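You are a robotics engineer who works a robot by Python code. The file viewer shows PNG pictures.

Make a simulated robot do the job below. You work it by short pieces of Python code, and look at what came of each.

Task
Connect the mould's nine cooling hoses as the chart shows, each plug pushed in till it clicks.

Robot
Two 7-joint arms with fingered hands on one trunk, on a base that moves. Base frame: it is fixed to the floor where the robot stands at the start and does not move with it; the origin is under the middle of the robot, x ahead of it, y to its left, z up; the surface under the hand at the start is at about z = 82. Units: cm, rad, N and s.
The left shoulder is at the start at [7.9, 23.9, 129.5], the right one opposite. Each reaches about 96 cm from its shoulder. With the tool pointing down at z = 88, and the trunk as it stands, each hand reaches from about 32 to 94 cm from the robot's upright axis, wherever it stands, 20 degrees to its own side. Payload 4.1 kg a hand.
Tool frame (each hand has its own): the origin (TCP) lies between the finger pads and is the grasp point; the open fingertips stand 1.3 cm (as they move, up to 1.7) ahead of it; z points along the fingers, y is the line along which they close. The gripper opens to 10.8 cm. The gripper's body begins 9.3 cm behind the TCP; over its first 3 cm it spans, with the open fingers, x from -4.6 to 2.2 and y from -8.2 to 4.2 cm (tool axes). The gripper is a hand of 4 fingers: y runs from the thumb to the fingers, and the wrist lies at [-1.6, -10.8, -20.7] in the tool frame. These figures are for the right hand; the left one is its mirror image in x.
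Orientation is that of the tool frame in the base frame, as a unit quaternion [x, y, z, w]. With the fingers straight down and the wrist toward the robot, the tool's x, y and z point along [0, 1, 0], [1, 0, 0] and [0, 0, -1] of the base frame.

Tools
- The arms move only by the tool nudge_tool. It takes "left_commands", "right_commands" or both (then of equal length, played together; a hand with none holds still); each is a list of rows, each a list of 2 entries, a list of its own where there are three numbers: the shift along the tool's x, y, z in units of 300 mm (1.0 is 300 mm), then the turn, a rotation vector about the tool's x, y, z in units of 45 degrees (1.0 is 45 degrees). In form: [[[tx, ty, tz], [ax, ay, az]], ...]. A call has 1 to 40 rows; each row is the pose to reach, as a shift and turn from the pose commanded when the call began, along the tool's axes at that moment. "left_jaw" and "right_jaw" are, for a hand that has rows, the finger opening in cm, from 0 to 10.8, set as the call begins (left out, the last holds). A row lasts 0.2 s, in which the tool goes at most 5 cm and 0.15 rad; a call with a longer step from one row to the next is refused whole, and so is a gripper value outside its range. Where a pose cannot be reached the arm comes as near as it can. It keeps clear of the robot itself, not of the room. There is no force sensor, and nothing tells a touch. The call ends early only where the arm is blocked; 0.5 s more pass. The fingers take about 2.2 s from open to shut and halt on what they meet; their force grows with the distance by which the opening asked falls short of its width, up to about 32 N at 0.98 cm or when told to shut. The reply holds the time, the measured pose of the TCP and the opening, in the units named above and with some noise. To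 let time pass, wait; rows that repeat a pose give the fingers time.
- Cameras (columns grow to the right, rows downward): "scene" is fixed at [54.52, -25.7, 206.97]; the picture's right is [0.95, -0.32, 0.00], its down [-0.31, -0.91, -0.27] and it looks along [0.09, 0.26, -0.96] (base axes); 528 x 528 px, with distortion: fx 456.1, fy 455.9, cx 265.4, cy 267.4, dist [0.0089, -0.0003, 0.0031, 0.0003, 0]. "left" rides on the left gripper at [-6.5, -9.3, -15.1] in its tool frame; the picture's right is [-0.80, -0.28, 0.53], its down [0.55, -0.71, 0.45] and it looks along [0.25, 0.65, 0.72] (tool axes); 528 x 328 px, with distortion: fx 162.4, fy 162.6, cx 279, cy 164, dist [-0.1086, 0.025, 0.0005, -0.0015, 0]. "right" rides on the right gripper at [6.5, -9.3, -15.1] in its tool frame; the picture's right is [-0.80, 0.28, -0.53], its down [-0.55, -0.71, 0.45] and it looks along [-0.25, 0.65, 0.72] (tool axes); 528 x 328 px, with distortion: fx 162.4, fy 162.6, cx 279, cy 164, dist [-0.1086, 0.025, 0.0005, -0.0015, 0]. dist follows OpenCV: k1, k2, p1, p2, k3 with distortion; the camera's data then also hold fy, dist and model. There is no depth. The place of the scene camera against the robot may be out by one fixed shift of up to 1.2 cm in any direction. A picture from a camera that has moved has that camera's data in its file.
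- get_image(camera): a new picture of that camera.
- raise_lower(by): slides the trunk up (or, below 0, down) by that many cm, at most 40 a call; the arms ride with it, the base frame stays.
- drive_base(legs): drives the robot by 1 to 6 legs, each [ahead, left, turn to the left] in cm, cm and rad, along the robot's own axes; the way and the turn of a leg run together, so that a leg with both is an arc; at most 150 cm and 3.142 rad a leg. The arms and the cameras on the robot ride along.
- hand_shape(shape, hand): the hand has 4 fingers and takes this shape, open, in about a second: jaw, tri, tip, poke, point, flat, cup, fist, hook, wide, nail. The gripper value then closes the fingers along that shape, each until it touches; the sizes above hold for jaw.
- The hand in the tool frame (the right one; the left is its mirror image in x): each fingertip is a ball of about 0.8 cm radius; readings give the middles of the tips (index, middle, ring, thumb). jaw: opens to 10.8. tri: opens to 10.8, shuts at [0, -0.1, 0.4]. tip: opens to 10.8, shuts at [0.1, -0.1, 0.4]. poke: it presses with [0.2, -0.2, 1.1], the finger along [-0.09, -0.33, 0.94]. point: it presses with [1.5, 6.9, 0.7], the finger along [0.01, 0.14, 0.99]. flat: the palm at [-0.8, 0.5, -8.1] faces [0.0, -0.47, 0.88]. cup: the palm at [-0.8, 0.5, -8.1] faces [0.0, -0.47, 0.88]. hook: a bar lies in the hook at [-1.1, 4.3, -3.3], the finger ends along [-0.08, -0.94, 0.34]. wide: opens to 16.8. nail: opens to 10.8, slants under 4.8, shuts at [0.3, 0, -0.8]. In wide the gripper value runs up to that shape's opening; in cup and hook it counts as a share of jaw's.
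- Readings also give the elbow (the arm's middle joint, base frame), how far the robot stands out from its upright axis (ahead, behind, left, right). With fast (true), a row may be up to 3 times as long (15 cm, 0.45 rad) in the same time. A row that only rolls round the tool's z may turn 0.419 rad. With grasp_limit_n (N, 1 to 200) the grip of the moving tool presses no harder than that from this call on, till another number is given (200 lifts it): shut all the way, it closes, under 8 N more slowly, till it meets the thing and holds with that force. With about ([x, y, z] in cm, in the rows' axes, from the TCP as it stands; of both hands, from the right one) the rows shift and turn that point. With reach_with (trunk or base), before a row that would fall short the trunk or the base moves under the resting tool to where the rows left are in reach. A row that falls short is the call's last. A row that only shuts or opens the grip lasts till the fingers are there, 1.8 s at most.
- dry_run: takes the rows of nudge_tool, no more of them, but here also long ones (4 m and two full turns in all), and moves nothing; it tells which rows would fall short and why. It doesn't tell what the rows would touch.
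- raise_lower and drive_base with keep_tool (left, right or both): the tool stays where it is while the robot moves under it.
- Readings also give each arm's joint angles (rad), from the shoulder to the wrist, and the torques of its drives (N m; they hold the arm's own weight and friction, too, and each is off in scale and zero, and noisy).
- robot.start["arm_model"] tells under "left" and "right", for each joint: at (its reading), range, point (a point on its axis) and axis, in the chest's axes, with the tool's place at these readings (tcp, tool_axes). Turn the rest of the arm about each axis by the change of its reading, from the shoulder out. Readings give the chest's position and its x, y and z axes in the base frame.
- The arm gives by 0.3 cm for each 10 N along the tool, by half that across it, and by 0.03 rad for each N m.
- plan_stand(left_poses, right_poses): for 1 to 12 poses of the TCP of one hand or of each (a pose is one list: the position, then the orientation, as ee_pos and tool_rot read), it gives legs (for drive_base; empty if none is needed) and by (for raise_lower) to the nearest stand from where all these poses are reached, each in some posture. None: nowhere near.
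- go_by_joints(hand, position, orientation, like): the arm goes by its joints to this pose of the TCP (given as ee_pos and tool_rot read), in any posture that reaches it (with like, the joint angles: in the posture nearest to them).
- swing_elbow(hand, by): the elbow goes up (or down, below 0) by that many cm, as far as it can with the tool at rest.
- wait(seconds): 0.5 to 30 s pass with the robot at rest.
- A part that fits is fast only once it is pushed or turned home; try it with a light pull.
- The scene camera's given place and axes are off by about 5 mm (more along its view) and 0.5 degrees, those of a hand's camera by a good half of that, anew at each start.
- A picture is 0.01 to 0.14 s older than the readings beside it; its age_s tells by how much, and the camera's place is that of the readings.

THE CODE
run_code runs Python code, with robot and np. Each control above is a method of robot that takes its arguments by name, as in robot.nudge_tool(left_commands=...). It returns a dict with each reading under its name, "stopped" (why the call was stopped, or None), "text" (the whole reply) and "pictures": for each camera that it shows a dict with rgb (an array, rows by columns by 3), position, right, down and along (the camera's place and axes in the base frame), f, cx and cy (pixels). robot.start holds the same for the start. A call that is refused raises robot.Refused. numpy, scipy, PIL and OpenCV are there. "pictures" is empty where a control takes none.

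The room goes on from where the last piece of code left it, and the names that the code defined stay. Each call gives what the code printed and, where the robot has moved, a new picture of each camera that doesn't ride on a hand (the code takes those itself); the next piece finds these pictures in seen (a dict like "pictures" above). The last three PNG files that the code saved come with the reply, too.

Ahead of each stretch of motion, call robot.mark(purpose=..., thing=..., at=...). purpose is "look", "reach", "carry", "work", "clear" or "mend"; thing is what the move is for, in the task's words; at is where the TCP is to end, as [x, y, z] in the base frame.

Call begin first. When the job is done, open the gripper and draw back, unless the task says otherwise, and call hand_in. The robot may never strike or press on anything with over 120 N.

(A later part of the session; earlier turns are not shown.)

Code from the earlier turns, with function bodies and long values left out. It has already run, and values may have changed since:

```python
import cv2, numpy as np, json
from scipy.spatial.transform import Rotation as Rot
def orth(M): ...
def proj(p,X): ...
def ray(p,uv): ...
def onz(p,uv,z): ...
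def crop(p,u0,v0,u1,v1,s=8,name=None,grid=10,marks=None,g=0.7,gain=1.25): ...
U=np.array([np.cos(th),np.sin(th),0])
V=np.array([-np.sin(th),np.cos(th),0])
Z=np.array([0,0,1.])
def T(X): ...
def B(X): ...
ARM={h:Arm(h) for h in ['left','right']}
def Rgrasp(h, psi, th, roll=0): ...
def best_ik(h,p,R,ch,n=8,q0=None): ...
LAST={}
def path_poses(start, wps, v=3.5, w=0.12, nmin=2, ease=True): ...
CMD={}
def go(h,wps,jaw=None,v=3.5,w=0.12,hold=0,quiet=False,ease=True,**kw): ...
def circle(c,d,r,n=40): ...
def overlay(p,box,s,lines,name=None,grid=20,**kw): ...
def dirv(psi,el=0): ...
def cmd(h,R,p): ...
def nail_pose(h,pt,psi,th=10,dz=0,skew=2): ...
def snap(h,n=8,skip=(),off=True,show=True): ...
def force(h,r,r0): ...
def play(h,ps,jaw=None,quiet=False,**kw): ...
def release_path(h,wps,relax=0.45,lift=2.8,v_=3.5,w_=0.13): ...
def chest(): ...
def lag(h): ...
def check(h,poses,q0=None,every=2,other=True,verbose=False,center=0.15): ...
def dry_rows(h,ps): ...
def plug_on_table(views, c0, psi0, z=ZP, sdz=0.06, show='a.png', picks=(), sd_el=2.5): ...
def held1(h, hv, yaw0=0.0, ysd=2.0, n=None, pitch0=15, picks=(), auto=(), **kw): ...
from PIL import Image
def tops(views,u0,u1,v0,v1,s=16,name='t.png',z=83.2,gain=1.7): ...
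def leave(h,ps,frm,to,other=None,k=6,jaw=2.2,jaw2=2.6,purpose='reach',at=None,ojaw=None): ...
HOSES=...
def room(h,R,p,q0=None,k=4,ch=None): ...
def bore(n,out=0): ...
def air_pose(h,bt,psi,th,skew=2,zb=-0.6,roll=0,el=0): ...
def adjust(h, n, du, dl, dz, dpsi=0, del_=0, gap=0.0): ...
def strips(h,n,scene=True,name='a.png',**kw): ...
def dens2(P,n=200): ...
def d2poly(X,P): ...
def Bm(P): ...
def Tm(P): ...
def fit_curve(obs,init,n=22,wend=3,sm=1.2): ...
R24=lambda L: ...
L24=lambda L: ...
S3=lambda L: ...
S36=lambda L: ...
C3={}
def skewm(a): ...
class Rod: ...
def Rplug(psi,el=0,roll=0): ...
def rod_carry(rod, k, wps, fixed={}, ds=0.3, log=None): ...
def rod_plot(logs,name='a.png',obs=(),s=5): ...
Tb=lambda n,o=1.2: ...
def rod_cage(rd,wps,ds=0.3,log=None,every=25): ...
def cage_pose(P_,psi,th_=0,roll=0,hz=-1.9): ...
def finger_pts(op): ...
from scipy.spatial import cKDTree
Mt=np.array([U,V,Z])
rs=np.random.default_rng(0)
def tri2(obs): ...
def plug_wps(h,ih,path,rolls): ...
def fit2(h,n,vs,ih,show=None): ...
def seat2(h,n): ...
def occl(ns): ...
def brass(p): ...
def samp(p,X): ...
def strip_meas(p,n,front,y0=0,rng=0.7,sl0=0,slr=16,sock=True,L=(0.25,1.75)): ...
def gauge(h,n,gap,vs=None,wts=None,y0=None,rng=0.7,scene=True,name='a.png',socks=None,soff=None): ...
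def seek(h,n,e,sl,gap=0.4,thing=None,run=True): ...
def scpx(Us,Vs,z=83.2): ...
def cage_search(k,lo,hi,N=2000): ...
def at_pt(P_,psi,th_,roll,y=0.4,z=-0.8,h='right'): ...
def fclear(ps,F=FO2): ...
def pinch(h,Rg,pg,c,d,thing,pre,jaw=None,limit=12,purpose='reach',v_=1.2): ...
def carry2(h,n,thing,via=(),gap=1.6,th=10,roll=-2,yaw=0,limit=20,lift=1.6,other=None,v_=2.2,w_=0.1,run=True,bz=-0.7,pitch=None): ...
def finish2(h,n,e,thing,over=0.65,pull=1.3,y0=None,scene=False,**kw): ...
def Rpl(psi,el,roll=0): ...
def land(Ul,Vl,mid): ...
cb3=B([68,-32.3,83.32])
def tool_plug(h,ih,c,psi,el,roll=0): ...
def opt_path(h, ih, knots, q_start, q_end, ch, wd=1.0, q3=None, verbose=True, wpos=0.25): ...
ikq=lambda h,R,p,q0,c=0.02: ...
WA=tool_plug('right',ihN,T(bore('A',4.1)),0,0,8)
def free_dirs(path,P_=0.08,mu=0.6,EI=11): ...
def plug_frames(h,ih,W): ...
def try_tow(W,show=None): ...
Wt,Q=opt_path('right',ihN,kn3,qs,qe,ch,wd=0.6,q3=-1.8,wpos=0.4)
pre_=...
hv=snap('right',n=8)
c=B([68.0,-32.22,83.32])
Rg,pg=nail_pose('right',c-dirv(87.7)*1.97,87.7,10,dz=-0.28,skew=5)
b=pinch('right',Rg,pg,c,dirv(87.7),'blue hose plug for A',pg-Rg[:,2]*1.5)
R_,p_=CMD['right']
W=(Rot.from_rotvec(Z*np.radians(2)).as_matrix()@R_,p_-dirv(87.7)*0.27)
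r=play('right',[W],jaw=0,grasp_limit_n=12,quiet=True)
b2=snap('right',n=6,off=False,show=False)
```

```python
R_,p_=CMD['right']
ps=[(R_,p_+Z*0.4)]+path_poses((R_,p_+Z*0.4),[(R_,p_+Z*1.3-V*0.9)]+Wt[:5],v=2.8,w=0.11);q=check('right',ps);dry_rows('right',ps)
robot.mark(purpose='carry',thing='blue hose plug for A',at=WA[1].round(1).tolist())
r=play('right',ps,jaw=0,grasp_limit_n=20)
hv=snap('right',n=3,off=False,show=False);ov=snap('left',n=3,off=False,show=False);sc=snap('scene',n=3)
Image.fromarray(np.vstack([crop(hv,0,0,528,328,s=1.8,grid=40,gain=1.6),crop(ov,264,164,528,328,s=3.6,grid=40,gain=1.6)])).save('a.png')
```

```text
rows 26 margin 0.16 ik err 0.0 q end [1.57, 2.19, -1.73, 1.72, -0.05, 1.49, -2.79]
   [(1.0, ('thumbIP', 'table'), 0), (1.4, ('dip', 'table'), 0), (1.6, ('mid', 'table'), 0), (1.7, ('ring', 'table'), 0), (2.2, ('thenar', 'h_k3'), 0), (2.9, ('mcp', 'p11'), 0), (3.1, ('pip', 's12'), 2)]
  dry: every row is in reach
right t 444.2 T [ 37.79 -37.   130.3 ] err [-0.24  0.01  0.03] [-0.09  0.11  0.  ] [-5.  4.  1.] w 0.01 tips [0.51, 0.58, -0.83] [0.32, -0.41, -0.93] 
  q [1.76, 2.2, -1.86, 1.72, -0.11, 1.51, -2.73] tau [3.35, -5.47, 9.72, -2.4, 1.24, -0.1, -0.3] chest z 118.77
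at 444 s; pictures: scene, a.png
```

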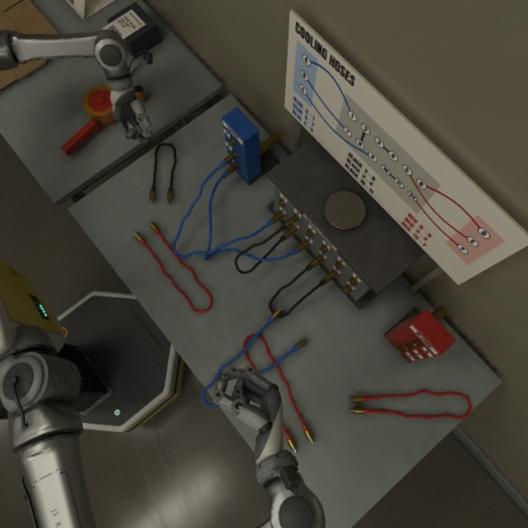

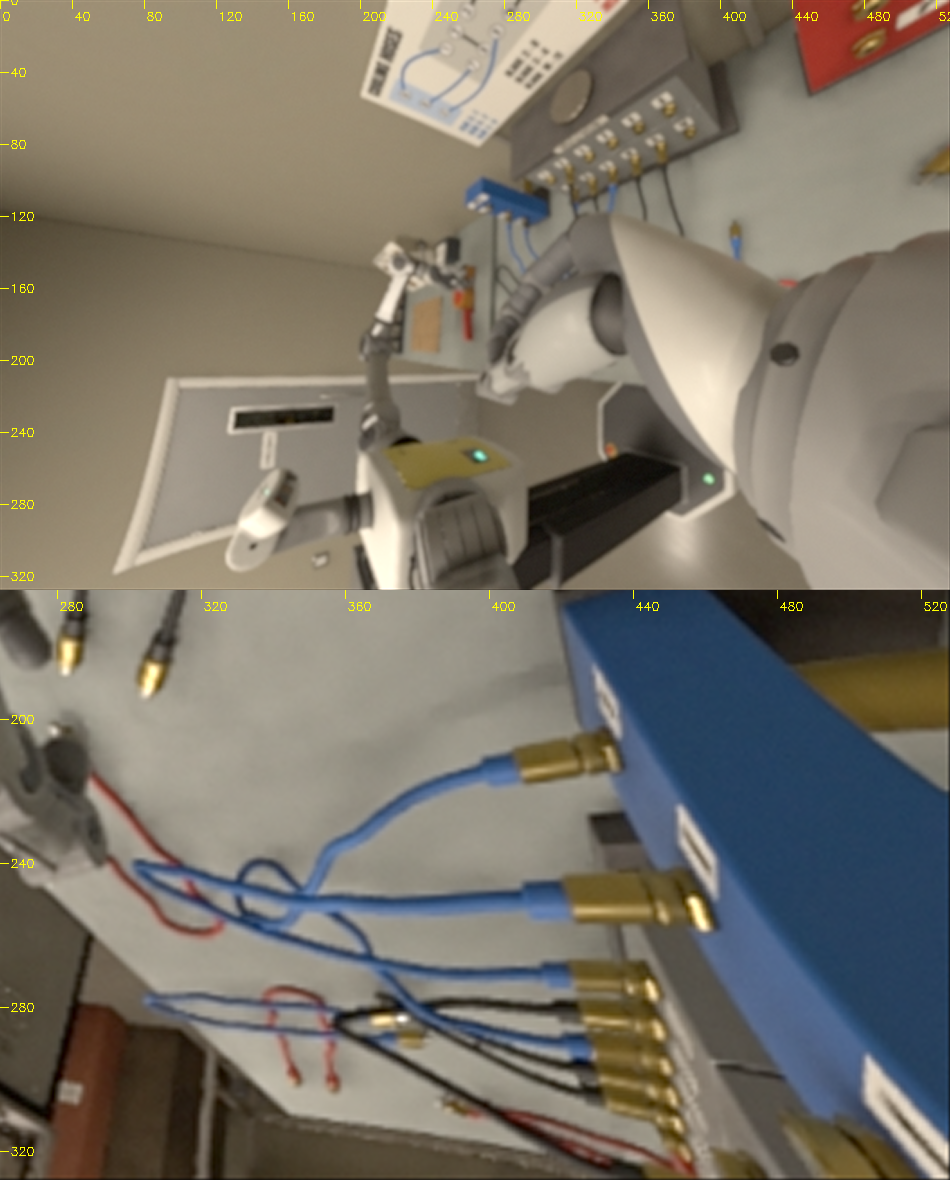

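```python
sc=snap('scene',n=10);tops([sc],22,82,-72,5,s=16,name='a.png');ov=snap('left',n=8,off=False,show=False)
crop(ov,295,255,415,320,s=9,gain=1.7,name='b.png');
```

```text
at 444 s; pictures: a.png, b.png
```

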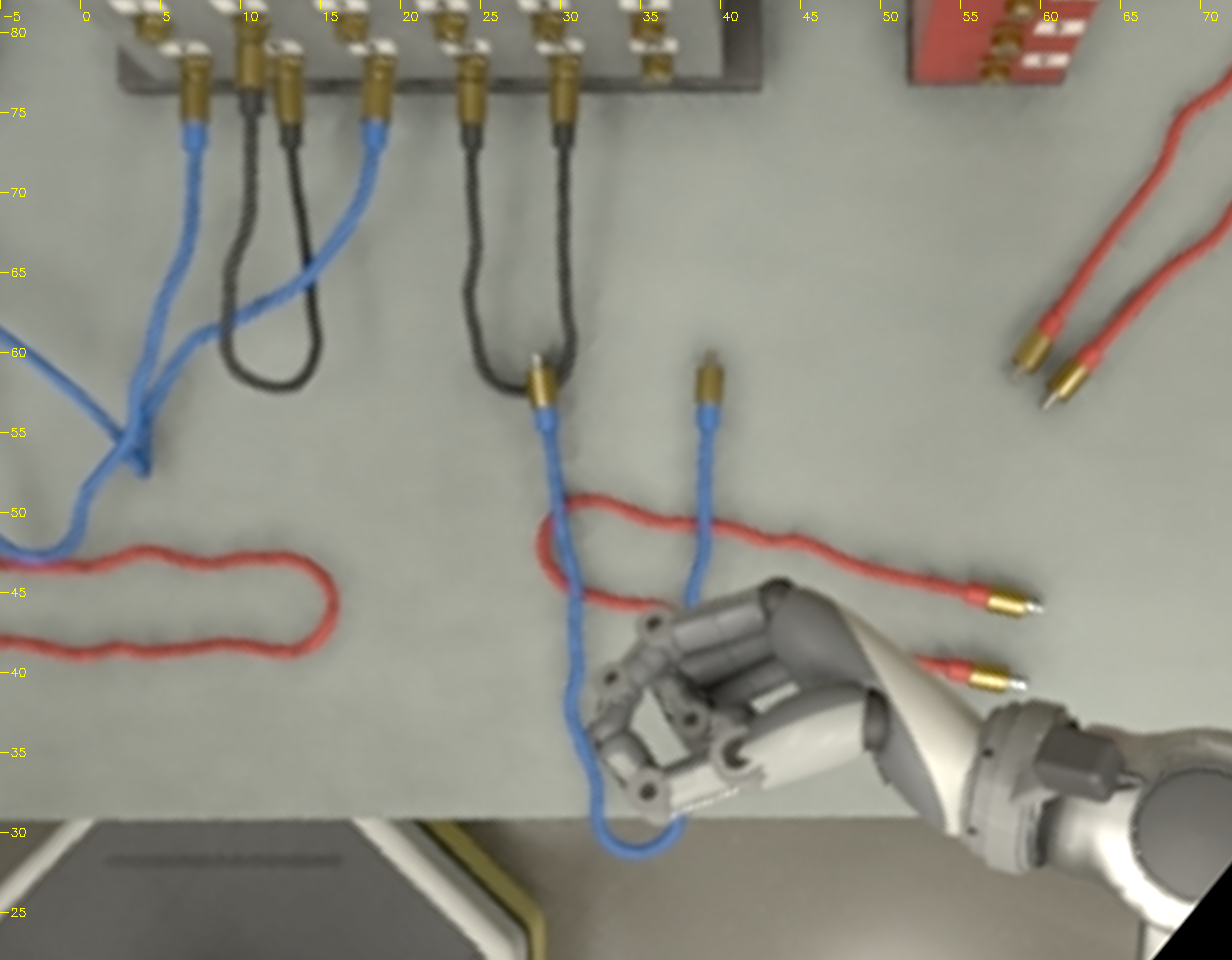

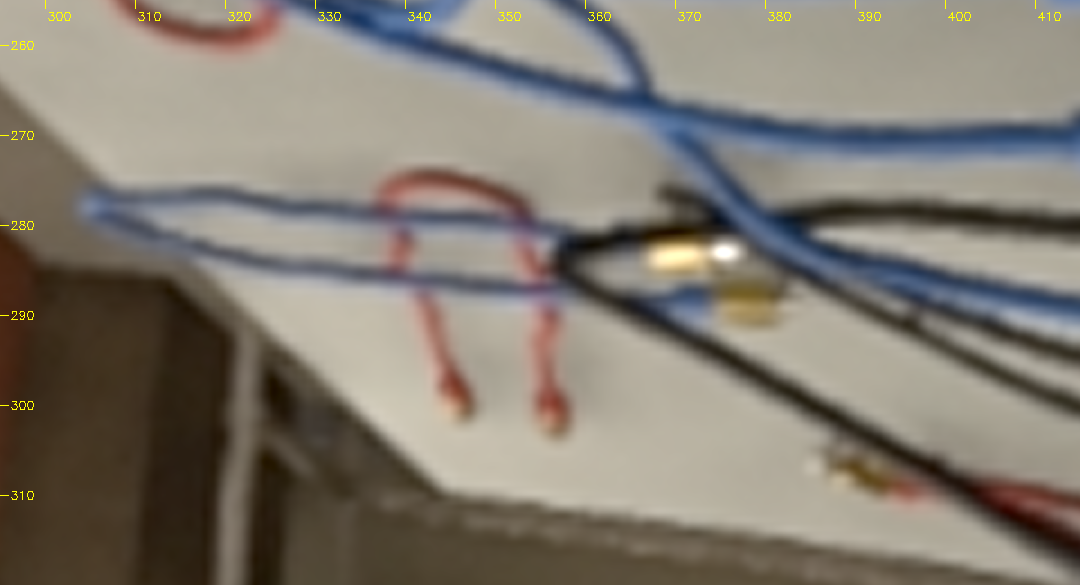

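```python
t2s=lambda L:np.array([proj(sc,B([82-y/16,5-x/16,83.2])) for x,y in L])
L36=lambda L:np.array(L)/3.6+[264,164]-[0,590/3.6]
o=[(sc,np.r_[t2s([(195,150),(188,230),(160,310),(140,390),(125,445),(88,490),(70,540),(30,552)]),[(176,247),(181,232),(188,216),(196,197),(207,180),(219,167)]]),
 (ov,L36([(540,974),(470,972),(400,965),(330,950),(260,927),(190,895),(150,878),(136,864),(190,876),(260,892),(330,902),(420,905),(520,902)]))]
C3['b2']=fit_curve(o,[T(bore(7,3.8)),(66,-8.3,88.5),(59,-5.5,86.8),(53,-2.5,86),(48,1,85),(47.5,5,85),(53,8,88.5),(62,11,93),T(bore('B',3.8))],n=24,sm=2)
print(C3['b2'].round(1).tolist());HOSES['b2']=C3['b2'].tolist()
print(tri2([(sc,t2s([(636,852)])[0]),(ov,(305,278))]),tri2([(sc,t2s([(541,385)])[0]),(ov,(370,283.5))]),tri2([(sc,t2s([(709,385)])[0]),(ov,(378,289))]))
ch=chest()
for roll in (25,35,45):
    R=Rgrasp('right',-90,0,roll);p=B([28,-34.5,82.5]);o_=[(round(float(m),2),q.round(1).tolist()) for m,q in best_ik('right',p,R,ch,n=16) if q[5]>0][:2];print(roll,o_)
for P_,roll in (((50,-34,112),25),((55,-20,128),20),((69,0,116),20),((50,0,105),40),((38,0,87),50)):
    R=Rgrasp('right',-90,0,roll);print(P_,[(round(float(m),2),q.round(1).tolist()) for m,q in best_ik('right',B(P_),R,ch,n=16) if q[5]>0][:1])
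```

```text
len 57.5 cost 14.9
[[71.3, -8.9, 89.2], [68.8, -8.8, 89.1], [66.3, -8.4, 89.1], [63.8, -7.6, 89.1], [61.5, -6.8, 89.0], [59.0, -6.0, 88.7], [56.7, -5.3, 88.2], [54.3, -4.5, 87.6], [52.4, -2.9, 87.2], [50.4, -1.4, 86.7], [48.2, -0.4, 86.0], [46.2, 0.9, 85.5], [47.6, 2.6, 85.8], [49.3, 4.0, 86.8], [51.3, 4.8, 87.9], [53.4, 5.6, 89.0], [55.5, 6.5, 90.1], [57.6, 7.4, 91.1], [59.7, 8.4, 92.0], [61.8, 9.2, 92.9], [64.1, 9.8, 93.5], [66.5, 10.3, 94.0], [69.0, 10.6, 94.3], [71.4, 11.1, 94.7]]
(array([ 28.5, -34.6,  82.2]), [[-0.5, 0.1], [0.3, 0.0]]) (array([ 57.5, -29. ,  85.1]), [[-0.7, 0.3], [0.7, 0.1]]) (array([ 57.9, -39.3,  83.4]), [[-0.0, 0.0], [0.0, 0.0]])
25 [(0.21, [-0.2, 1.6, -0.3, 2.3, -1.7, 1.3, 0.7]), (0.18, [0.4, 1.8, -1.0, 2.3, -1.7, 1.1, 0.7])]
35 [(0.14, [-0.6, 1.5, 0.0, 2.4, -1.9, 1.2, 0.7]), (0.12, [-0.2, 1.8, -0.5, 2.4, -1.9, 1.0, 0.8])]
45 [(0.07, [-0.8, 1.6, 0.2, 2.4, -2.1, 1.0, 0.8])]
(50, -34, 112) [(0.41, [2.4, 0.1, 2.2, 2.1, 0.8, 1.3, -1.4])]
(55, -20, 128) [(0.18, [2.6, -0.1, 2.2, 1.7, 0.6, 1.8, -1.0])]
(69, 0, 116) [(0.24, [2.0, 0.6, -1.9, 0.9, -0.7, 1.8, 0.6])]
(50, 0, 105) [(0.52, [1.8, 0.9, -1.5, 2.0, -1.3, 1.3, 1.5])]
(38, 0, 87) [(0.16, [1.6, 0.5, -1.7, 2.3, -2.0, 1.4, 2.2])]
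at 444 s; pictures: none, as the robot has not moved
```

```python
hp=t2s([(548,430),(562,520),(574,600),(574,700),(590,770),(600,828),(615,847),(636,852),(660,846),(680,822)]);ap=[T(onz(sc,x,z)) for x,z in zip(hp,(84.9,84.2,83.7,83.2,82.9,82.8,82.7,82.6,82.7,82.8))]
b3c=np.array(ap+[(36,-38.3,83),(44,-38.3,83.7),(50,-39,83.7),(56,-39.2,83.5)]);print(b3c.round(1).tolist())
D3=dens2(b3c,240);t2=cKDTree(D3);k0=D3[:,0].argmin()
def tbl(X): 
    a=30.9-X[:,0];b=X[:,2]-82.5;return np.where((a>0)&(b>0),np.hypot(a,b),np.maximum(a,b))
def nails(op): k=op/2.6;return np.array([(0.16,0.25+1.4*k,-0.1,.3),(0,-0.25-1.4*k,-0.2,.3)])
FOs=[np.r_[finger_pts(o_),nails(o_)] for o_ in (2.2,1.1,0)]
for psi in (-30,-45,-60):
    best=None
    for it in range(3000):
        lo,hi=np.array([0,-20,15,-0.8,-2.8]),np.array([14,25,55,0.8,-1.7]);x=rs.uniform(lo,hi) if best is None or it<1500 else np.clip(best[1]+rs.normal(size=5)*(hi-lo)*0.05,lo,hi)
        k=k0+int(x[0]);R=Mt@Rgrasp('right',psi,x[1],x[2]);tg=D3[k+1]-D3[k-1];tg/=np.linalg.norm(tg)
        if abs(R[:,0]@tg)<0.8: continue
        p=D3[k]-R@[0.15,x[3],x[4]];A=np.concatenate([FOs[0]-[0,0,d_,0] for d_ in (0,1,2,3.5)]);X=p+A[:,:3]@R.T;A2=np.concatenate(FOs[1:]);X2=p+A2[:,:3]@R.T
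        s=min((t2.query(X)[0]-A[:,3]).min()-0.4+0.2,(tbl(X)-A[:,3]).min(),(tbl(X2)-A2[:,3]).min())
        if best is None or s>best[0]: best=(s,x,p,k)
    s,x,p,k=best;R=Rgrasp('right',psi,x[1],x[2]);print(psi,round(s,2),x.round(1),D3[k].round(1),p.round(1))
    for q0 in ([1.5,1.2,-1.8,2.2,-1.8,1.3,0],):
        q,e_=ARM['right'].ik(ch[1].T@(B(p)-ch[0]),ch[1].T@R,np.array(q0),it=100,center=0.02);print('    ',q.round(1),round(e_,3),round(ARM['right'].margin(q),2))
```

```text
[[55.0, -29.4, 84.9], [49.4, -30.2, 84.2], [44.5, -30.9, 83.7], [38.3, -30.9, 83.2], [33.9, -31.8, 82.9], [30.2, -32.5, 82.8], [29.0, -33.4, 82.7], [28.7, -34.7, 82.6], [29.1, -36.2, 82.7], [30.6, -37.5, 82.8], [36.0, -38.3, 83.0], [44.0, -38.3, 83.7], [50.0, -39.0, 83.7], [56.0, -39.2, 83.5]]
-30 0.79 [  8.4 -13.7  55.    0.1  -1.7] [ 29.2 -36.5  82.7] [ 29.5 -35.   81.9]
     [ 1.   1.9 -2.   2.1 -1.   0.5 -1.5] 0.0 0.45
-45 0.83 [  6.6 -18.4  55.    0.1  -1.7] [ 29.  -36.1  82.7] [ 29.5 -34.6  81.9]
     [ 0.9  2.  -2.1  2.1 -0.9  0.4 -1.4] 0.0 0.41
-60 0.62 [  4.9 -20.   55.   -0.2  -1.7] [ 28.8 -35.6  82.6] [ 29.4 -34.4  81.6]
     [ 0.9  2.  -2.1  2.2 -0.9  0.3 -1.3] 0.0 0.35
at 444 s; pictures: none, as the robot has not moved
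```

```python
def cs(psi,th_,roll,dk,y,z):
    k=k0+dk;R=Mt@Rgrasp('right',psi,th_,roll);p=D3[k]-R@[0.15,y,z];A=np.concatenate([FOs[0]-[0,0,d_,0] for d_ in (0,1,2,3.5)]);X=p+A[:,:3]@R.T;A2=np.concatenate(FOs[1:]);X2=p+A2[:,:3]@R.T
    q,e_=ARM['right'].ik(ch[1].T@(B(p)-ch[0]),ch[1].T@Mt.T@R,np.array([1.2,1.8,-2,2.2,-1.3,0.8,-0.7]),it=100,center=0.02)
    print(psi,th_,roll,'hose',round((t2.query(X)[0]-A[:,3]).min()-0.4,2),'table',round((tbl(X)-A[:,3]).min(),2),round((tbl(X2)-A2[:,3]).min(),2),q.round(1),round(ARM['right'].margin(q),2));return Mt.T@R,B(p)
for a in [(-45,-10,42,7,0,-1.8),(-45,0,42,7,0,-1.8),(-45,-10,35,7,0,-1.8),(-55,-5,42,6,0,-1.8),(-55,-10,45,6,0,-1.8)]: S1=cs(*a)
S1=cs(-50,-8,44,6,0,-1.85)
mid=(Rgrasp('right',10,10,15),B([36,-36,108]))
ps=path_poses(CMD['right'],[mid,(S1[0],S1[1]-S1[0][:,2]*9+Z*3),(S1[0],S1[1]-S1[0][:,2]*4.5)],v=3.2,w=0.14);q=check('right',ps,verbose=True,every=4);dry_rows('right',ps+[S1])
```

```text
-45 -10 42 hose 0.62 table 0.31 0.35 [ 1.   1.9 -2.   2.2 -1.6  0.6 -0.6] 0.33
-45 0 42 hose 0.69 table 0.09 0.22 [ 1.1  1.9 -2.   2.3 -1.9  0.6 -0.1] 0.23
-45 -10 35 hose 0.58 table 0.13 0.22 [ 1.1  1.9 -1.9  2.2 -1.7  0.8 -0.4] 0.32
-55 -5 42 hose 0.72 table 0.04 0.2 [ 1.   1.9 -2.   2.3 -1.8  0.6 -0.1] 0.25
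-55 -10 45 hose 0.72 table 0.14 0.3 [ 1.   2.  -2.   2.2 -1.6  0.5 -0.4] 0.31
-50 -8 44 hose 0.66 table 0.21 0.32 [ 1.   1.9 -2.   2.2 -1.6  0.5 -0.4] 0.3
0 [ 38. -37. 130.] [ 1.76  2.2  -1.85  1.72 -0.15  1.48 -2.71] 0.0
4 [ 38. -37. 123.] [ 1.66  2.32 -1.64  1.87 -0.58  1.31 -2.38] 0.0
8 [ 37. -36. 116.] [ 1.48  2.38 -1.39  2.12 -1.07  1.22 -1.86] 0.0
12 [ 36. -36. 108.] [ 1.25  2.17 -1.1   2.39 -1.54  1.47 -1.09] 0.0
16 [ 30. -38. 100.] [ 1.1   2.34 -1.45  2.37 -1.47  1.11 -0.91] 0.0
20 [ 26. -40.  90.] [ 0.99  2.31 -1.89  2.24 -1.29  0.7  -0.94] 0.0
23 [ 28. -37.  85.] [ 0.9   2.1  -1.87  2.23 -1.47  0.56 -0.68] 0.0
rows 24 margin 0.13 ik err 0.0 q end [0.9, 2.1, -1.87, 2.23, -1.47, 0.56, -0.68]
   [(0.5, ('mid', 'table'), 23), (0.6, ('dip', 'table'), 23), (1.1, ('pip', 'table'), 23), (1.2, ('ring', 'table'), 23), (4.2, ('mcp', 'table'), 23), (4.7, ('thumbIP', 'table'), 23), (4.9, ('wrist', 'table'), 23)]
  dry: every row is in reach
at 444 s; pictures: scene
```

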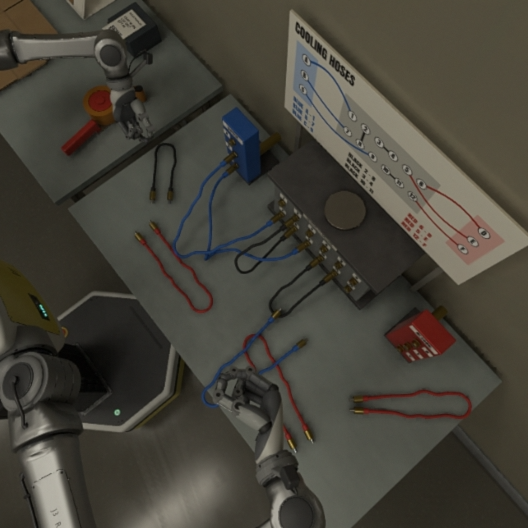

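```python
S1=cs(-45,-12,44,7,0,-1.85)
mid=(Rgrasp('right',5,5,28),B([35,-40,107]))
ps=path_poses(CMD['right'],[mid,(S1[0],S1[1]-S1[0][:,2]*9+Z*3),(S1[0],S1[1]-S1[0][:,2]*4.5)],v=3.2,w=0.14);q=check('right',ps);dry_rows('right',ps+[S1])
robot.mark(purpose='mend',thing='dropped blue hose, its bend',at=S1[1].round(1).tolist())
r=play('right',ps,jaw=2.2,grasp_limit_n=200)
hv=snap('right',n=8)
LL=[(Bm(D3),(255,255,0)),(Bm([(30.9,V_,82.5) for V_ in np.arange(-50,-20)]),(255,0,0))]+[(circle(x,x-hv['position'],0.7),(255,0,255)) for x in [S1[1]+S1[0]@LAST['right_fingertips'][i] for i in (0,3)]]
overlay(hv,(170,110,350,290),5,LL,gain=1.6,name='a.png');
```

```text
-45 -12 44 hose 0.61 table 0.34 0.37 [ 1.   1.9 -2.   2.2 -1.5  0.6 -0.7] 0.36
rows 22 margin 0.21 ik err 0.0 q end [0.94, 2.08, -1.9, 2.16, -1.33, 0.63, -0.94]
   [(0.5, ('mid', 'table'), 21), (0.6, ('dip', 'table'), 21), (1.1, ('pip', 'table'), 21), (1.3, ('ring', 'table'), 21), (4.1, ('mcp', 'table'), 21), (4.7, ('thumbIP', 'table'), 21), (4.9, ('wrist', 'table'), 21)]
  dry: every row is in reach
right t 449.7 T [ 27.98 -37.76  84.56] err [-0.08  0.04  0.03] [-0.16  0.14 -0.09] [-3. -2. -2.] w 2.18 tips [0.28, 1.92, -0.68] [0.04, -1.93, -0.8] 
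  q [1.01, 2.1, -1.97, 2.16, -1.34, 0.64, -0.95] tau [1.89, 9.7, 4.49, 0.55, 0.38, -0.02, -0.15] chest z 118.58
  right no edges
  off [-0.08  0.04  0.03] [-2.5 -1.8 -1.9]
at 450 s; pictures: scene, a.png
```

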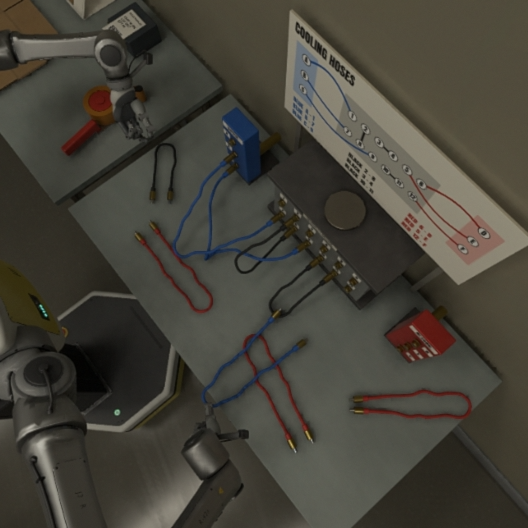

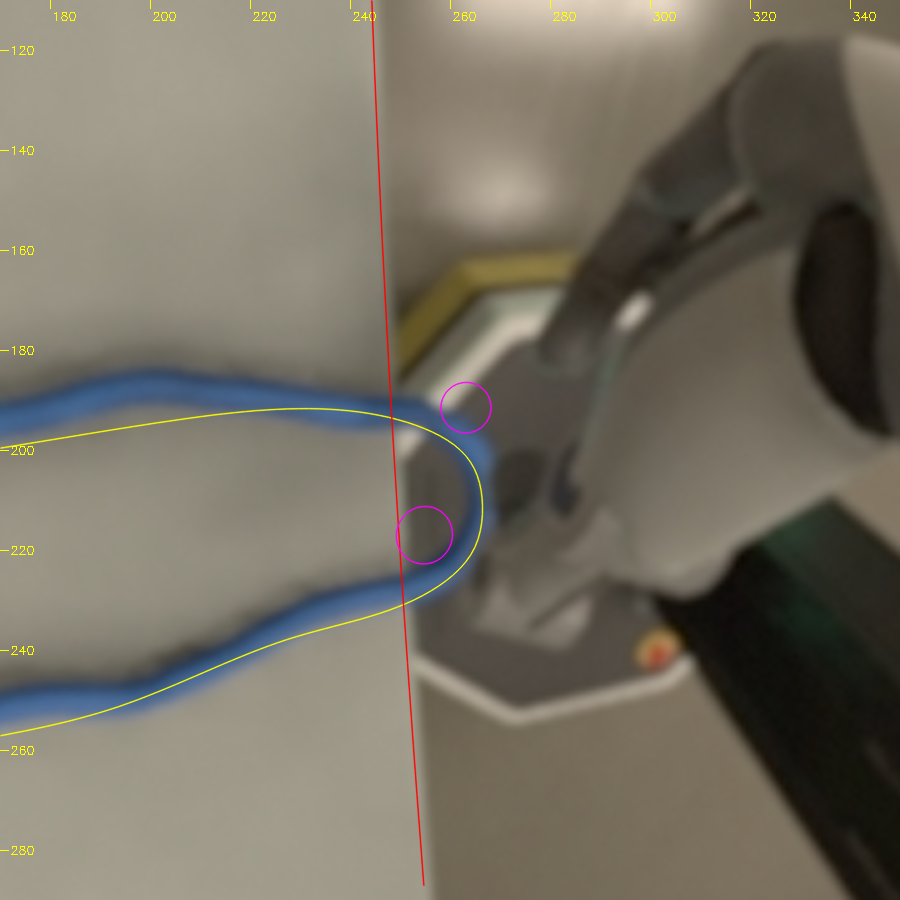

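```python
S2=(S1[0],S1[1]-U*0.18-V*0.25);r0=dict(LAST)
r=go('right',[cmd('right',*S2)],v=1.2,quiet=True);print(force('right',r,r0),r['right_fingertips']);a=snap('right',n=4,off=False,show=False)
r=play('right',[CMD['right']],jaw=0,grasp_limit_n=20);b=snap('right',n=4,off=False,show=False);sc=snap('scene',n=6)
Image.fromarray(np.hstack([crop(a,215,140,335,260,s=4.5,gain=1.9),crop(b,215,140,335,260,s=4.5,gain=1.9),crop(sc,185,375,245,435,s=9,gain=2.2)])).save('a.png')
```

```text
[-0.7 -1.3  5.6] [[0.28, 1.92, -0.68], [-0.87, -0.38, -5.09], [-2.7, -0.71, -5.85], [0.04, -1.93, -0.8]]
right t 452.7 T [ 29.6  -35.3   81.29] err [ 0.15  0.03 -0.18] [ 0.04  0.01 -0.03] [-3. -4. -3.] w 0.0 tips [0.3, 0.61, -0.86] [0.28, -0.55, -1.04] 
  q [0.99, 1.96, -1.96, 2.16, -1.47, 0.57, -0.75] tau [3.36, 10.0, 4.26, 1.37, 0.2, 0.08, -0.08] chest z 118.58
at 453 s; pictures: scene, a.png
```

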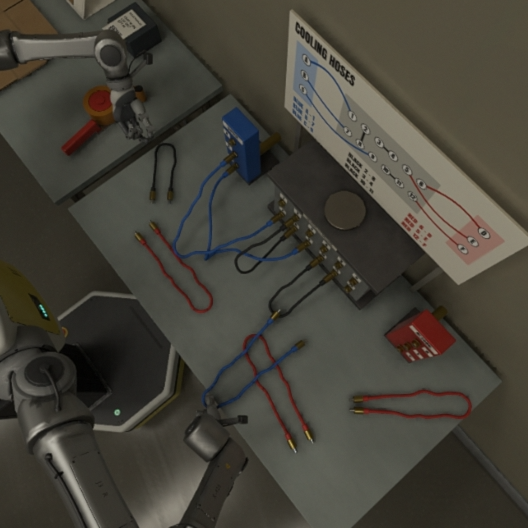

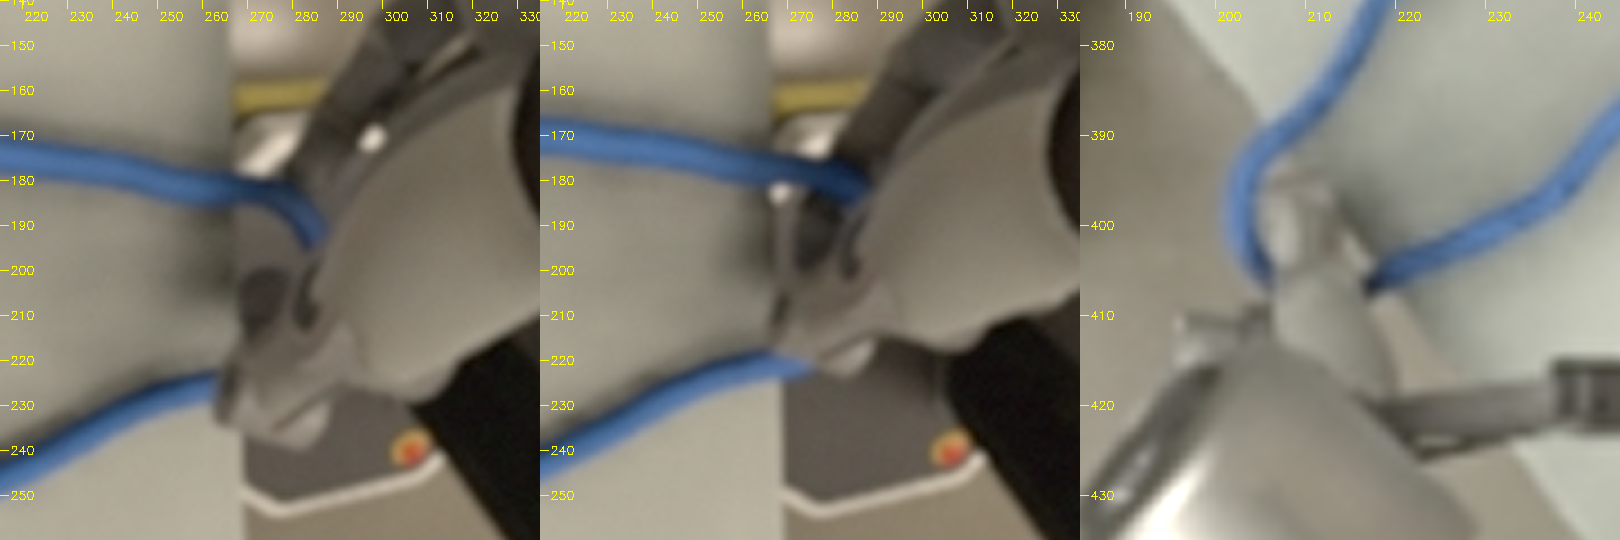

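```python
def boxcar(start,ps,n=5):
    L=[start]*(n-1)+list(ps)+[ps[-1]]*(n-1);return [(orth(sum(a[0] for a in L[i:i+n])),np.mean([a[1] for a in L[i:i+n]],0)) for i in range(len(L)-n+1)]
R_,p_=CMD['right']
W=[(R_,p_+Z*2.5-U*0.5)]+[cage_pose(*a) for a in [((28.8,-35.5,91),-45,-8,42),((31,-35,101),-45,-2,36),((40,-34.5,111),-48,0,30),((51,-34,117),-50,0,28),((54.5,-32,124),-52,0,28),((56,-22,128.5),-56,0,28),((60,-8,128),-65,0,30),((68,0,123),-78,0,32),((71,0.7,118.5),-82,0,32)]]
ps=boxcar(CMD['right'],path_poses(CMD['right'],W,v=3.0,w=0.12,ease=False));q=check('right',ps,verbose=True,every=6);dry_rows('right',ps)
U0=71;V0=0.7
W3=[cage_pose((U0-32.6*np.sin(f),V0,82.7+32.4*np.cos(f)),a,0,rl) for f,a,rl in zip(np.radians([5,18,34,52,68,80]),(-85,-88,-90,-90,-90,-90),(32,34,36,38,38,36))]
ps3=path_poses(ps[-1],W3,v=2.4);q3=check('right',ps3,q0=q,verbose=True,every=6);dry_rows('right',ps+ps3)
```

```text
0 [ 29. -35.  82.] [ 0.98  1.96 -1.93  2.17 -1.46  0.6  -0.75] 0.0
6 [ 31. -34.  96.] [ 1.08  2.22 -1.55  2.39 -1.41  1.03 -0.49] 0.0
12 [ 41. -34. 109.] [ 1.24  1.93 -1.09  2.13 -1.23  1.66 -0.21] 0.0
18 [ 54. -32. 120.] [ 1.68  1.53 -1.28  1.63 -1.25  1.98 -0.17] 0.011
24 [ 58. -18. 127.] [ 2.08  1.22 -1.62  1.47 -1.02  1.92  0.12] 0.0
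30 [ 65.  -3. 124.] [ 2.11  0.82 -1.74  1.19 -0.9   1.74  0.41] 0.0
36 [ 72.   1. 117.] [ 2.    0.61 -1.81  0.92 -0.9   1.64  0.48] 0.0
rows 37 margin 0.03 ik err 0.011 q end [2.0, 0.61, -1.81, 0.92, -0.9, 1.64, 0.48]
   [(-2.1, ('dip', 'table'), 0), (-2.1, ('mid', 'table'), 0), (-1.6, ('pip', 'table'), 0), (-1.3, ('ring', 'table'), 0), (1.5, ('mcp', 'table'), 0), (2.1, ('thumbIP', 'table'), 0), (2.3, ('wrist', 'table'), 0)]
  dry: every row is in reach
0 [ 72.   1. 116.] [ 1.99  0.62 -1.81  0.95 -0.9   1.62  0.51] 0.0
6 [ 60.   1. 111.] [ 2.02  0.81 -1.78  1.57 -0.99  1.36  0.97] 0.0
12 [ 48.   1. 103.] [ 1.99  0.83 -1.79  2.01 -1.2   1.13  1.41] 0.0
18 [41.  1. 92.] [ 1.84  0.65 -1.86  2.18 -1.54  0.98  1.82] 0.0
21 [40.  1. 87.] [ 1.74  0.59 -1.88  2.16 -1.65  0.97  1.88] 0.0
rows 22 margin 0.34 ik err 0.0 q end [1.74, 0.59, -1.88, 2.16, -1.65, 0.97, 1.88]
   [(3.2, ('mid', 'table'), 21), (3.3, ('dip', 'table'), 21), (3.7, ('ring', 'table'), 21), (4.1, ('pip', 'table'), 21), (4.8, ('thumbIP', 'h_b2'), 21), (7.6, ('mcp', 'table'), 21), (7.6, ('wrist', 'table'), 21)]
  dry: every row is in reach
at 453 s; pictures: scene
```

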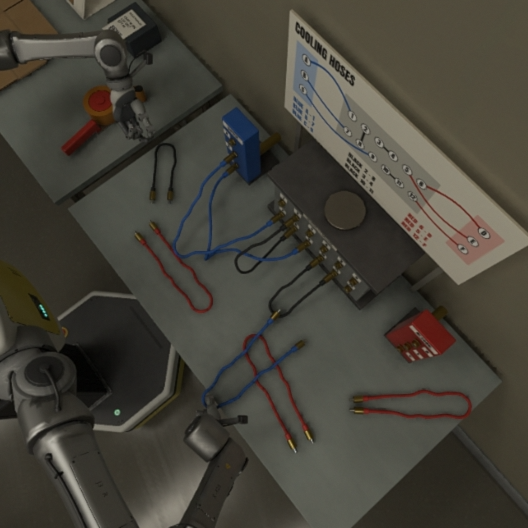

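```python
W=[(R_,p_+Z*2.5-U*0.5)]+[cage_pose(*a) for a in [((28.8,-35.5,91),-45,-8,44),((31,-35,101),-45,-2,45),((40,-34.5,111),-48,0,45),((51,-34,117),-50,0,45),((54.5,-32,124),-52,0,45),((56,-22,128.5),-56,0,44),((60,-8,128),-65,0,40),((68,0,123),-78,0,35),((71,0.7,118.5),-82,0,33)]]
ps=boxcar(CMD['right'],path_poses(CMD['right'],W,v=3.0,w=0.12,ease=False));q=check('right',ps);dry_rows('right',ps)
robot.mark(purpose='carry',thing='blue hose for A-1, by its bend',at=ps3[-1][1].round(1).tolist())
r=play('right',ps)
hv=snap('right',n=1,off=False,show=False);ov=snap('left',n=1,off=False,show=False);sc=snap('scene',n=1)
Image.fromarray(np.hstack([crop(hv,100,60,420,328,s=2,grid=40,gain=1.6),crop(ov,330,194,490,328,s=4,grid=20,gain=1.6),crop(sc,190,130,324,264,s=4,gain=1.6)])).save('a.png')
```

```text
rows 37 margin 0.13 ik err 0.0 q end [1.92, 0.62, -1.62, 0.93, -1.06, 1.7, 0.54]
   [(-2.1, ('dip', 'table'), 0), (-2.1, ('mid', 'table'), 0), (-1.6, ('pip', 'table'), 0), (-1.3, ('ring', 'table'), 0), (1.5, ('mcp', 'table'), 0), (2.1, ('thumbIP', 'table'), 0), (2.3, ('wrist', 'table'), 0)]
  dry: every row is in reach
right t 461.8 T [ 71.96   1.16 116.86] err [-0.    0.06 -0.06] [-0.08  0.18 -0.03] [-4.  1. -0.] w 0.0 tips [0.4, 0.4, -0.79] [0.33, -0.27, -0.99] 
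  q [1.84, 0.63, -1.41, 0.96, -1.22, 1.78, 0.6] tau [23.93, 6.25, 7.26, -3.04, 0.8, 0.1, -0.21] chest z 118.5
at 465 s; pictures: scene, a.png
```

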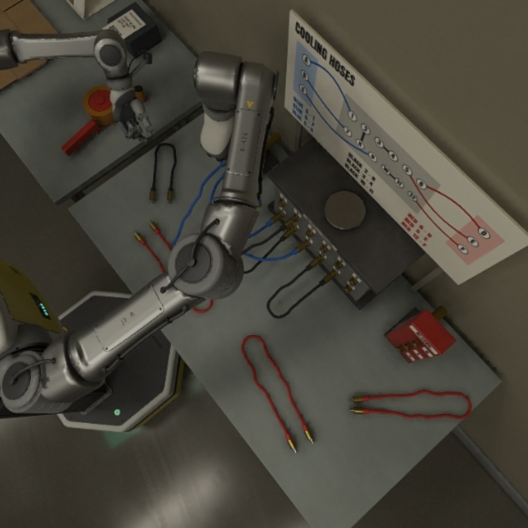

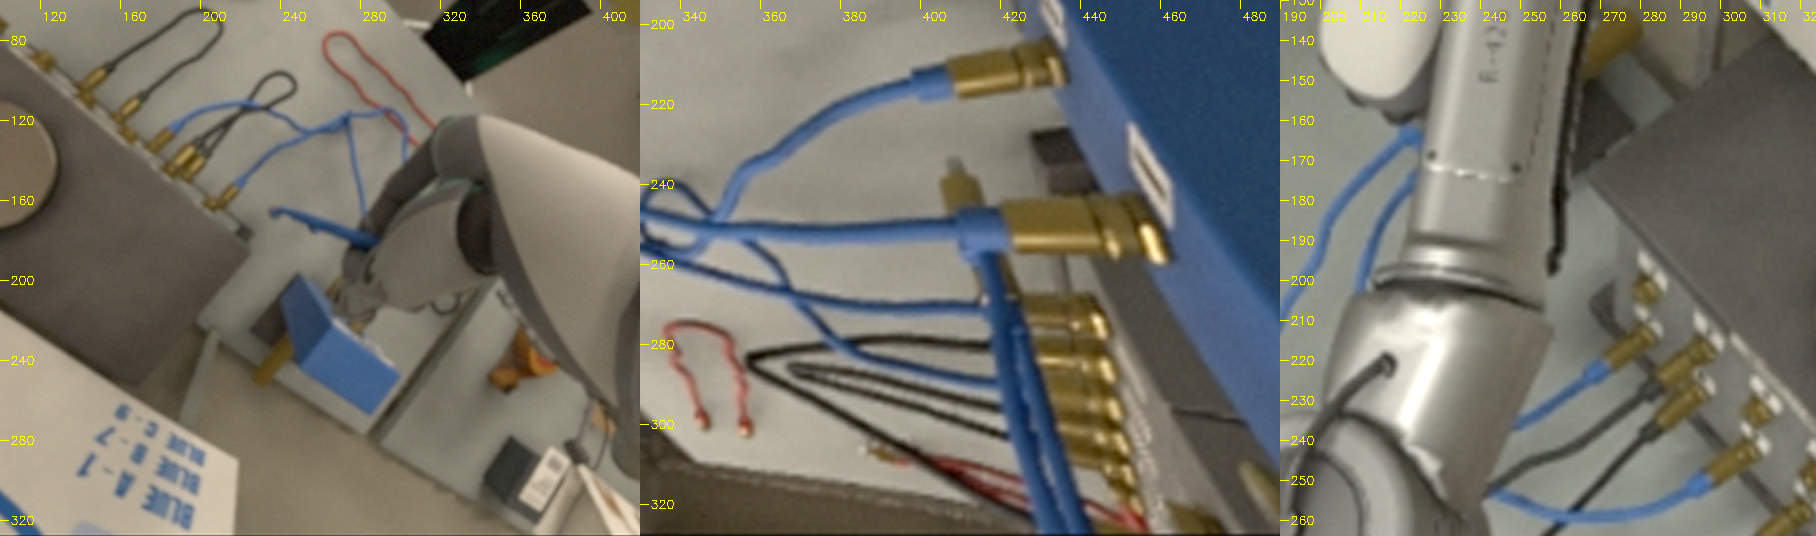

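```python
for uv in [(408.5,234),(410.5,242),(418,256),(420,264)]:
    d=ray(ov,np.array(uv,float)).ravel();print(uv,[T(ov['position']+d*((V_-T(ov['position'])[1])/(d@V))).round(1).tolist() for V_ in (3.3,-2)])
print(tri2([(hv,(237,166)),(ov,(420,264))]))
ims=[crop(snap('left',n=1,off=False,show=False),385,220,445,290,s=6,gain=1.7) for i in range(3)];Image.fromarray(np.hstack(ims)).save('a.png')
```

```text
(408.5, 234) [[72.0, 3.3, 87.3], [72.2, -2.0, 84.2]]
(410.5, 242) [[71.9, 3.3, 89.0], [72.1, -2.0, 86.1]]
(418, 256) [[72.4, 3.3, 91.7], [72.6, -2.0, 89.2]]
(420, 264) [[72.2, 3.3, 93.0], [72.5, -2.0, 90.7]]
(array([72.1, -3.2, 90.2]), [[-0.9, 1.1], [-2.2, 0.1]])
at 469 s; pictures: a.png
```

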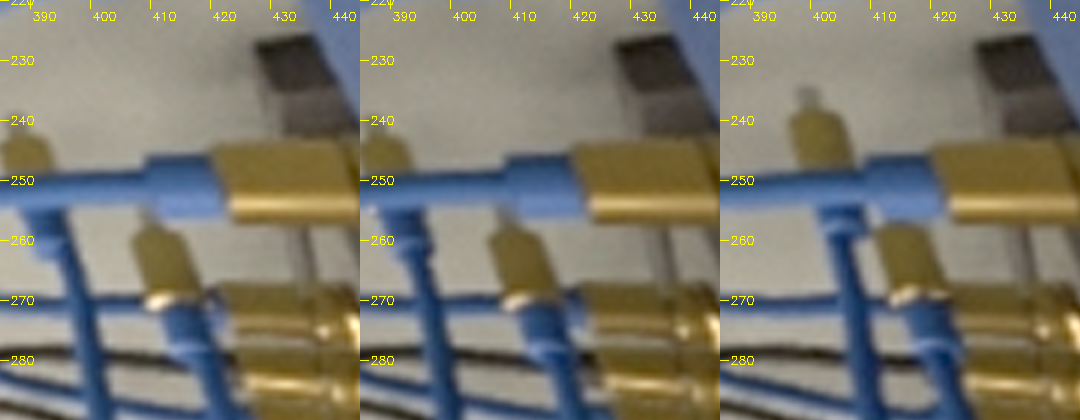

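```python
U0=71.3;V0=0.7
W3=[cage_pose((U0-31.4*np.sin(f),V0,82.6+31.2*np.cos(f)),a,0,rl) for f,a,rl in zip(np.radians([3,16,34,52,68,80]),(-87,-90,-90,-90,-90,-90),(33,34,36,38,38,36))]
ps3=path_poses(CMD['right'],W3,v=2.4);q3=check('right',ps3)
r=play('right',ps3)
hv=snap('right',n=4,off=False,show=False);ov=snap('left',n=4,off=False,show=False);sc=snap('scene',n=4)
Image.fromarray(np.hstack([crop(hv,60,40,400,328,s=2,grid=40,gain=1.6),crop(ov,270,184,450,328,s=4,grid=20,gain=1.6)])).save('a.png');tops([sc],30,80,-25,25,s=14,name='b.png')
```

```text
rows 22 margin 0.24 ik err 0.0 q end [1.6, 0.64, -1.74, 2.13, -1.69, 1.13, 1.81]
   [(2.9, ('mid', 'table'), 21), (3.0, ('dip', 'table'), 21), (3.4, ('ring', 'table'), 21), (3.7, ('thumbIP', 'h_b2'), 21), (3.8, ('pip', 'table'), 21), (6.7, ('thenar', 'h_b2'), 21), (7.3, ('dip', 'h_b2'), 18)]
right t 475.5 T [41.42  0.81 86.29] err [-0.05 -0.15 -0.21] [-0.1  -0.03 -0.16] [-1. -2. -2.] w 0.0 tips [0.4, 0.4, -0.79] [0.33, -0.27, -0.99] 
  q [1.48, 0.66, -1.61, 2.15, -1.74, 1.26, 1.8] tau [17.36, 3.52, 7.14, 1.6, 0.7, -0.03, -0.18] chest z 118.48
at 475 s; pictures: scene, a.png, b.png
```

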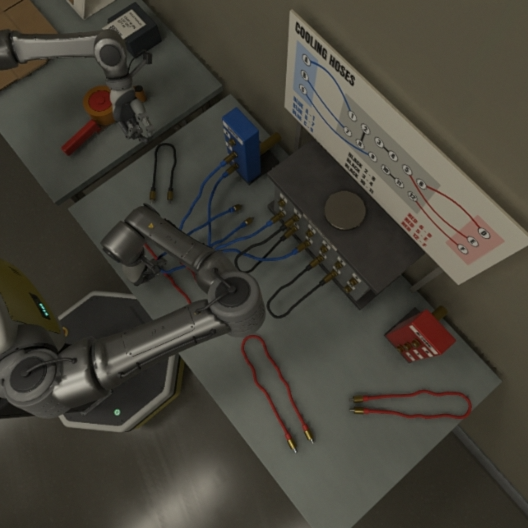

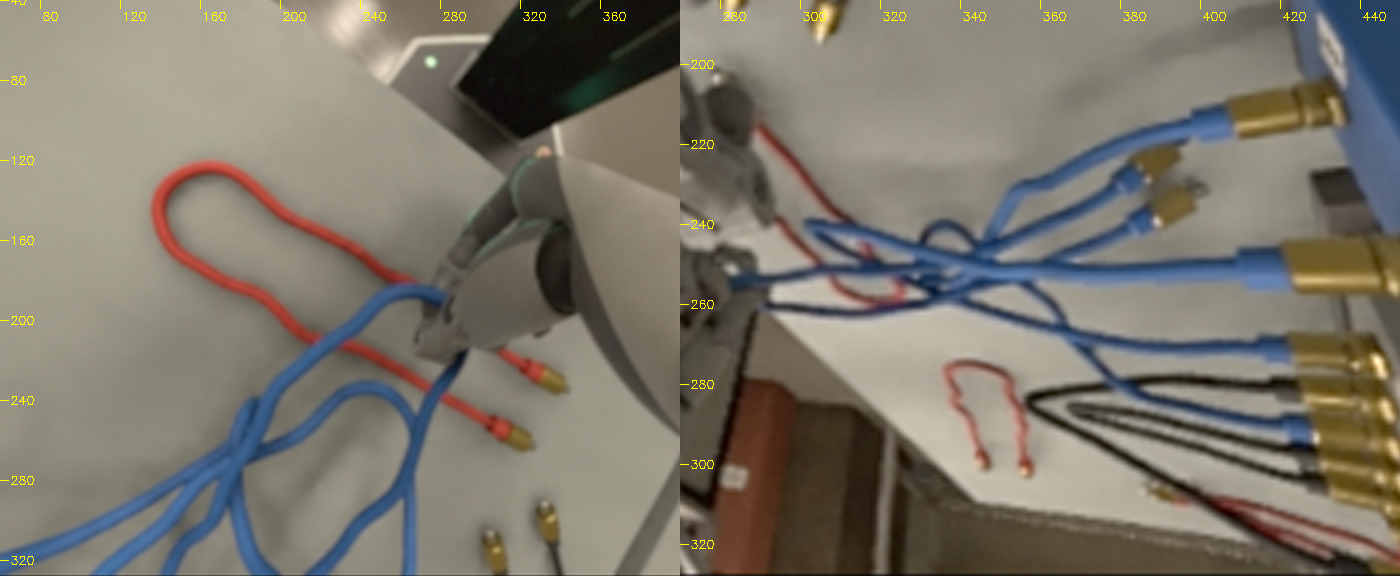

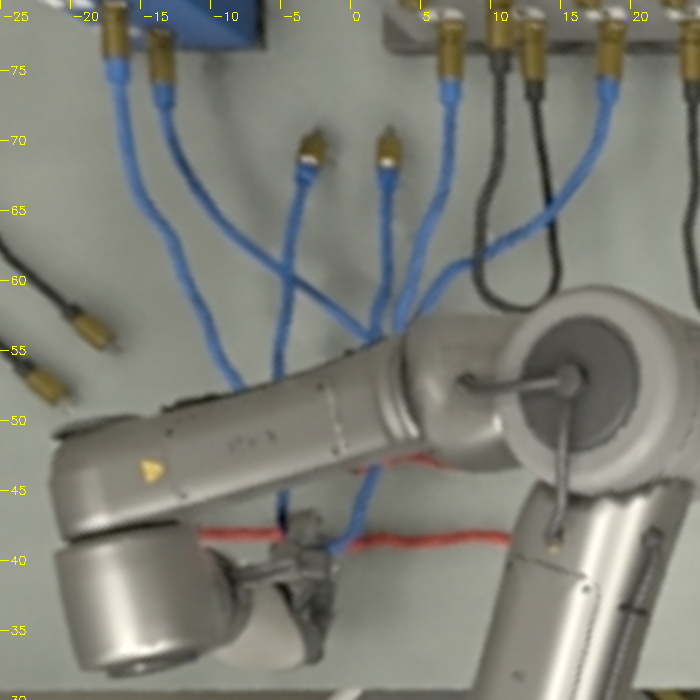

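```python
R_,p_=CMD['right']
Rg,pg=air_pose('right',B([67.6,-2.8,84.6]),0,6,roll=6,el=-20,zb=-0.8)
ps=[(R_,p_)]*3+path_poses((R_,p_),[(R_,p_-R_[:,2]*1.8+Z*2.2),(Rgrasp('right',-60,5,28),B([48,0,98])),(Rgrasp('right',-20,10,14),B([60,-1.5,98])),cmd('right',Rg,pg-Rg[:,2]*6.5)],v=3.0,w=0.14)
q=check('right',ps);dry_rows('right',ps)
r=leave('right',ps,'bend of the blue hose','blue hose plug for 1',k=6,jaw=2.6,jaw2=2.1,at=pg)
hv=snap('right',n=8);ov=snap('left',n=8,off=False,show=False);sc=snap('scene',n=8)
Image.fromarray(np.hstack([crop(hv,180,130,330,280,s=4,gain=1.7),crop(ov,280,180,430,280,s=6,gain=1.7)])).save('a.png')
```

```text
rows 20 margin 0.33 ik err 0.0 q end [1.7, 0.53, -1.84, 1.26, -1.54, 1.57, -0.45]
   [(1.8, ('mid', 'h_b2'), 19), (2.0, ('ring', 'h_b2'), 19), (2.2, ('dip', 'h_b2'), 19), (2.7, ('cam', 'supply'), 19), (2.9, ('mid', 'table'), 2), (3.0, ('dip', 'table'), 2), (3.2, ('pip', 'h_b2'), 19)]
  dry: every row is in reach
right t 481.3 T [66.99 -3.24 90.13] err [ 0.11  0.2  -0.  ] [-0.03  0.16 -0.13] [-2. -0. -0.] w 2.09 tips [0.26, 1.77, -0.75] [-0.06, -1.84, -0.91] 
  q [1.62, 0.55, -1.69, 1.28, -1.66, 1.67, -0.43] tau [22.44, 6.61, 6.56, -1.73, -0.03, 0.22, -0.14] chest z 118.77
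  right edges 30 24 mad 0.16 corr [-0.01 -0.08  0.09] [-0.7  0.1 -0.5] bias [ 0.47 -0.43]
  off [ 0.12  0.09 -0.05] [-1.7  0.1 -0.3]
at 481 s; pictures: scene, a.png
```

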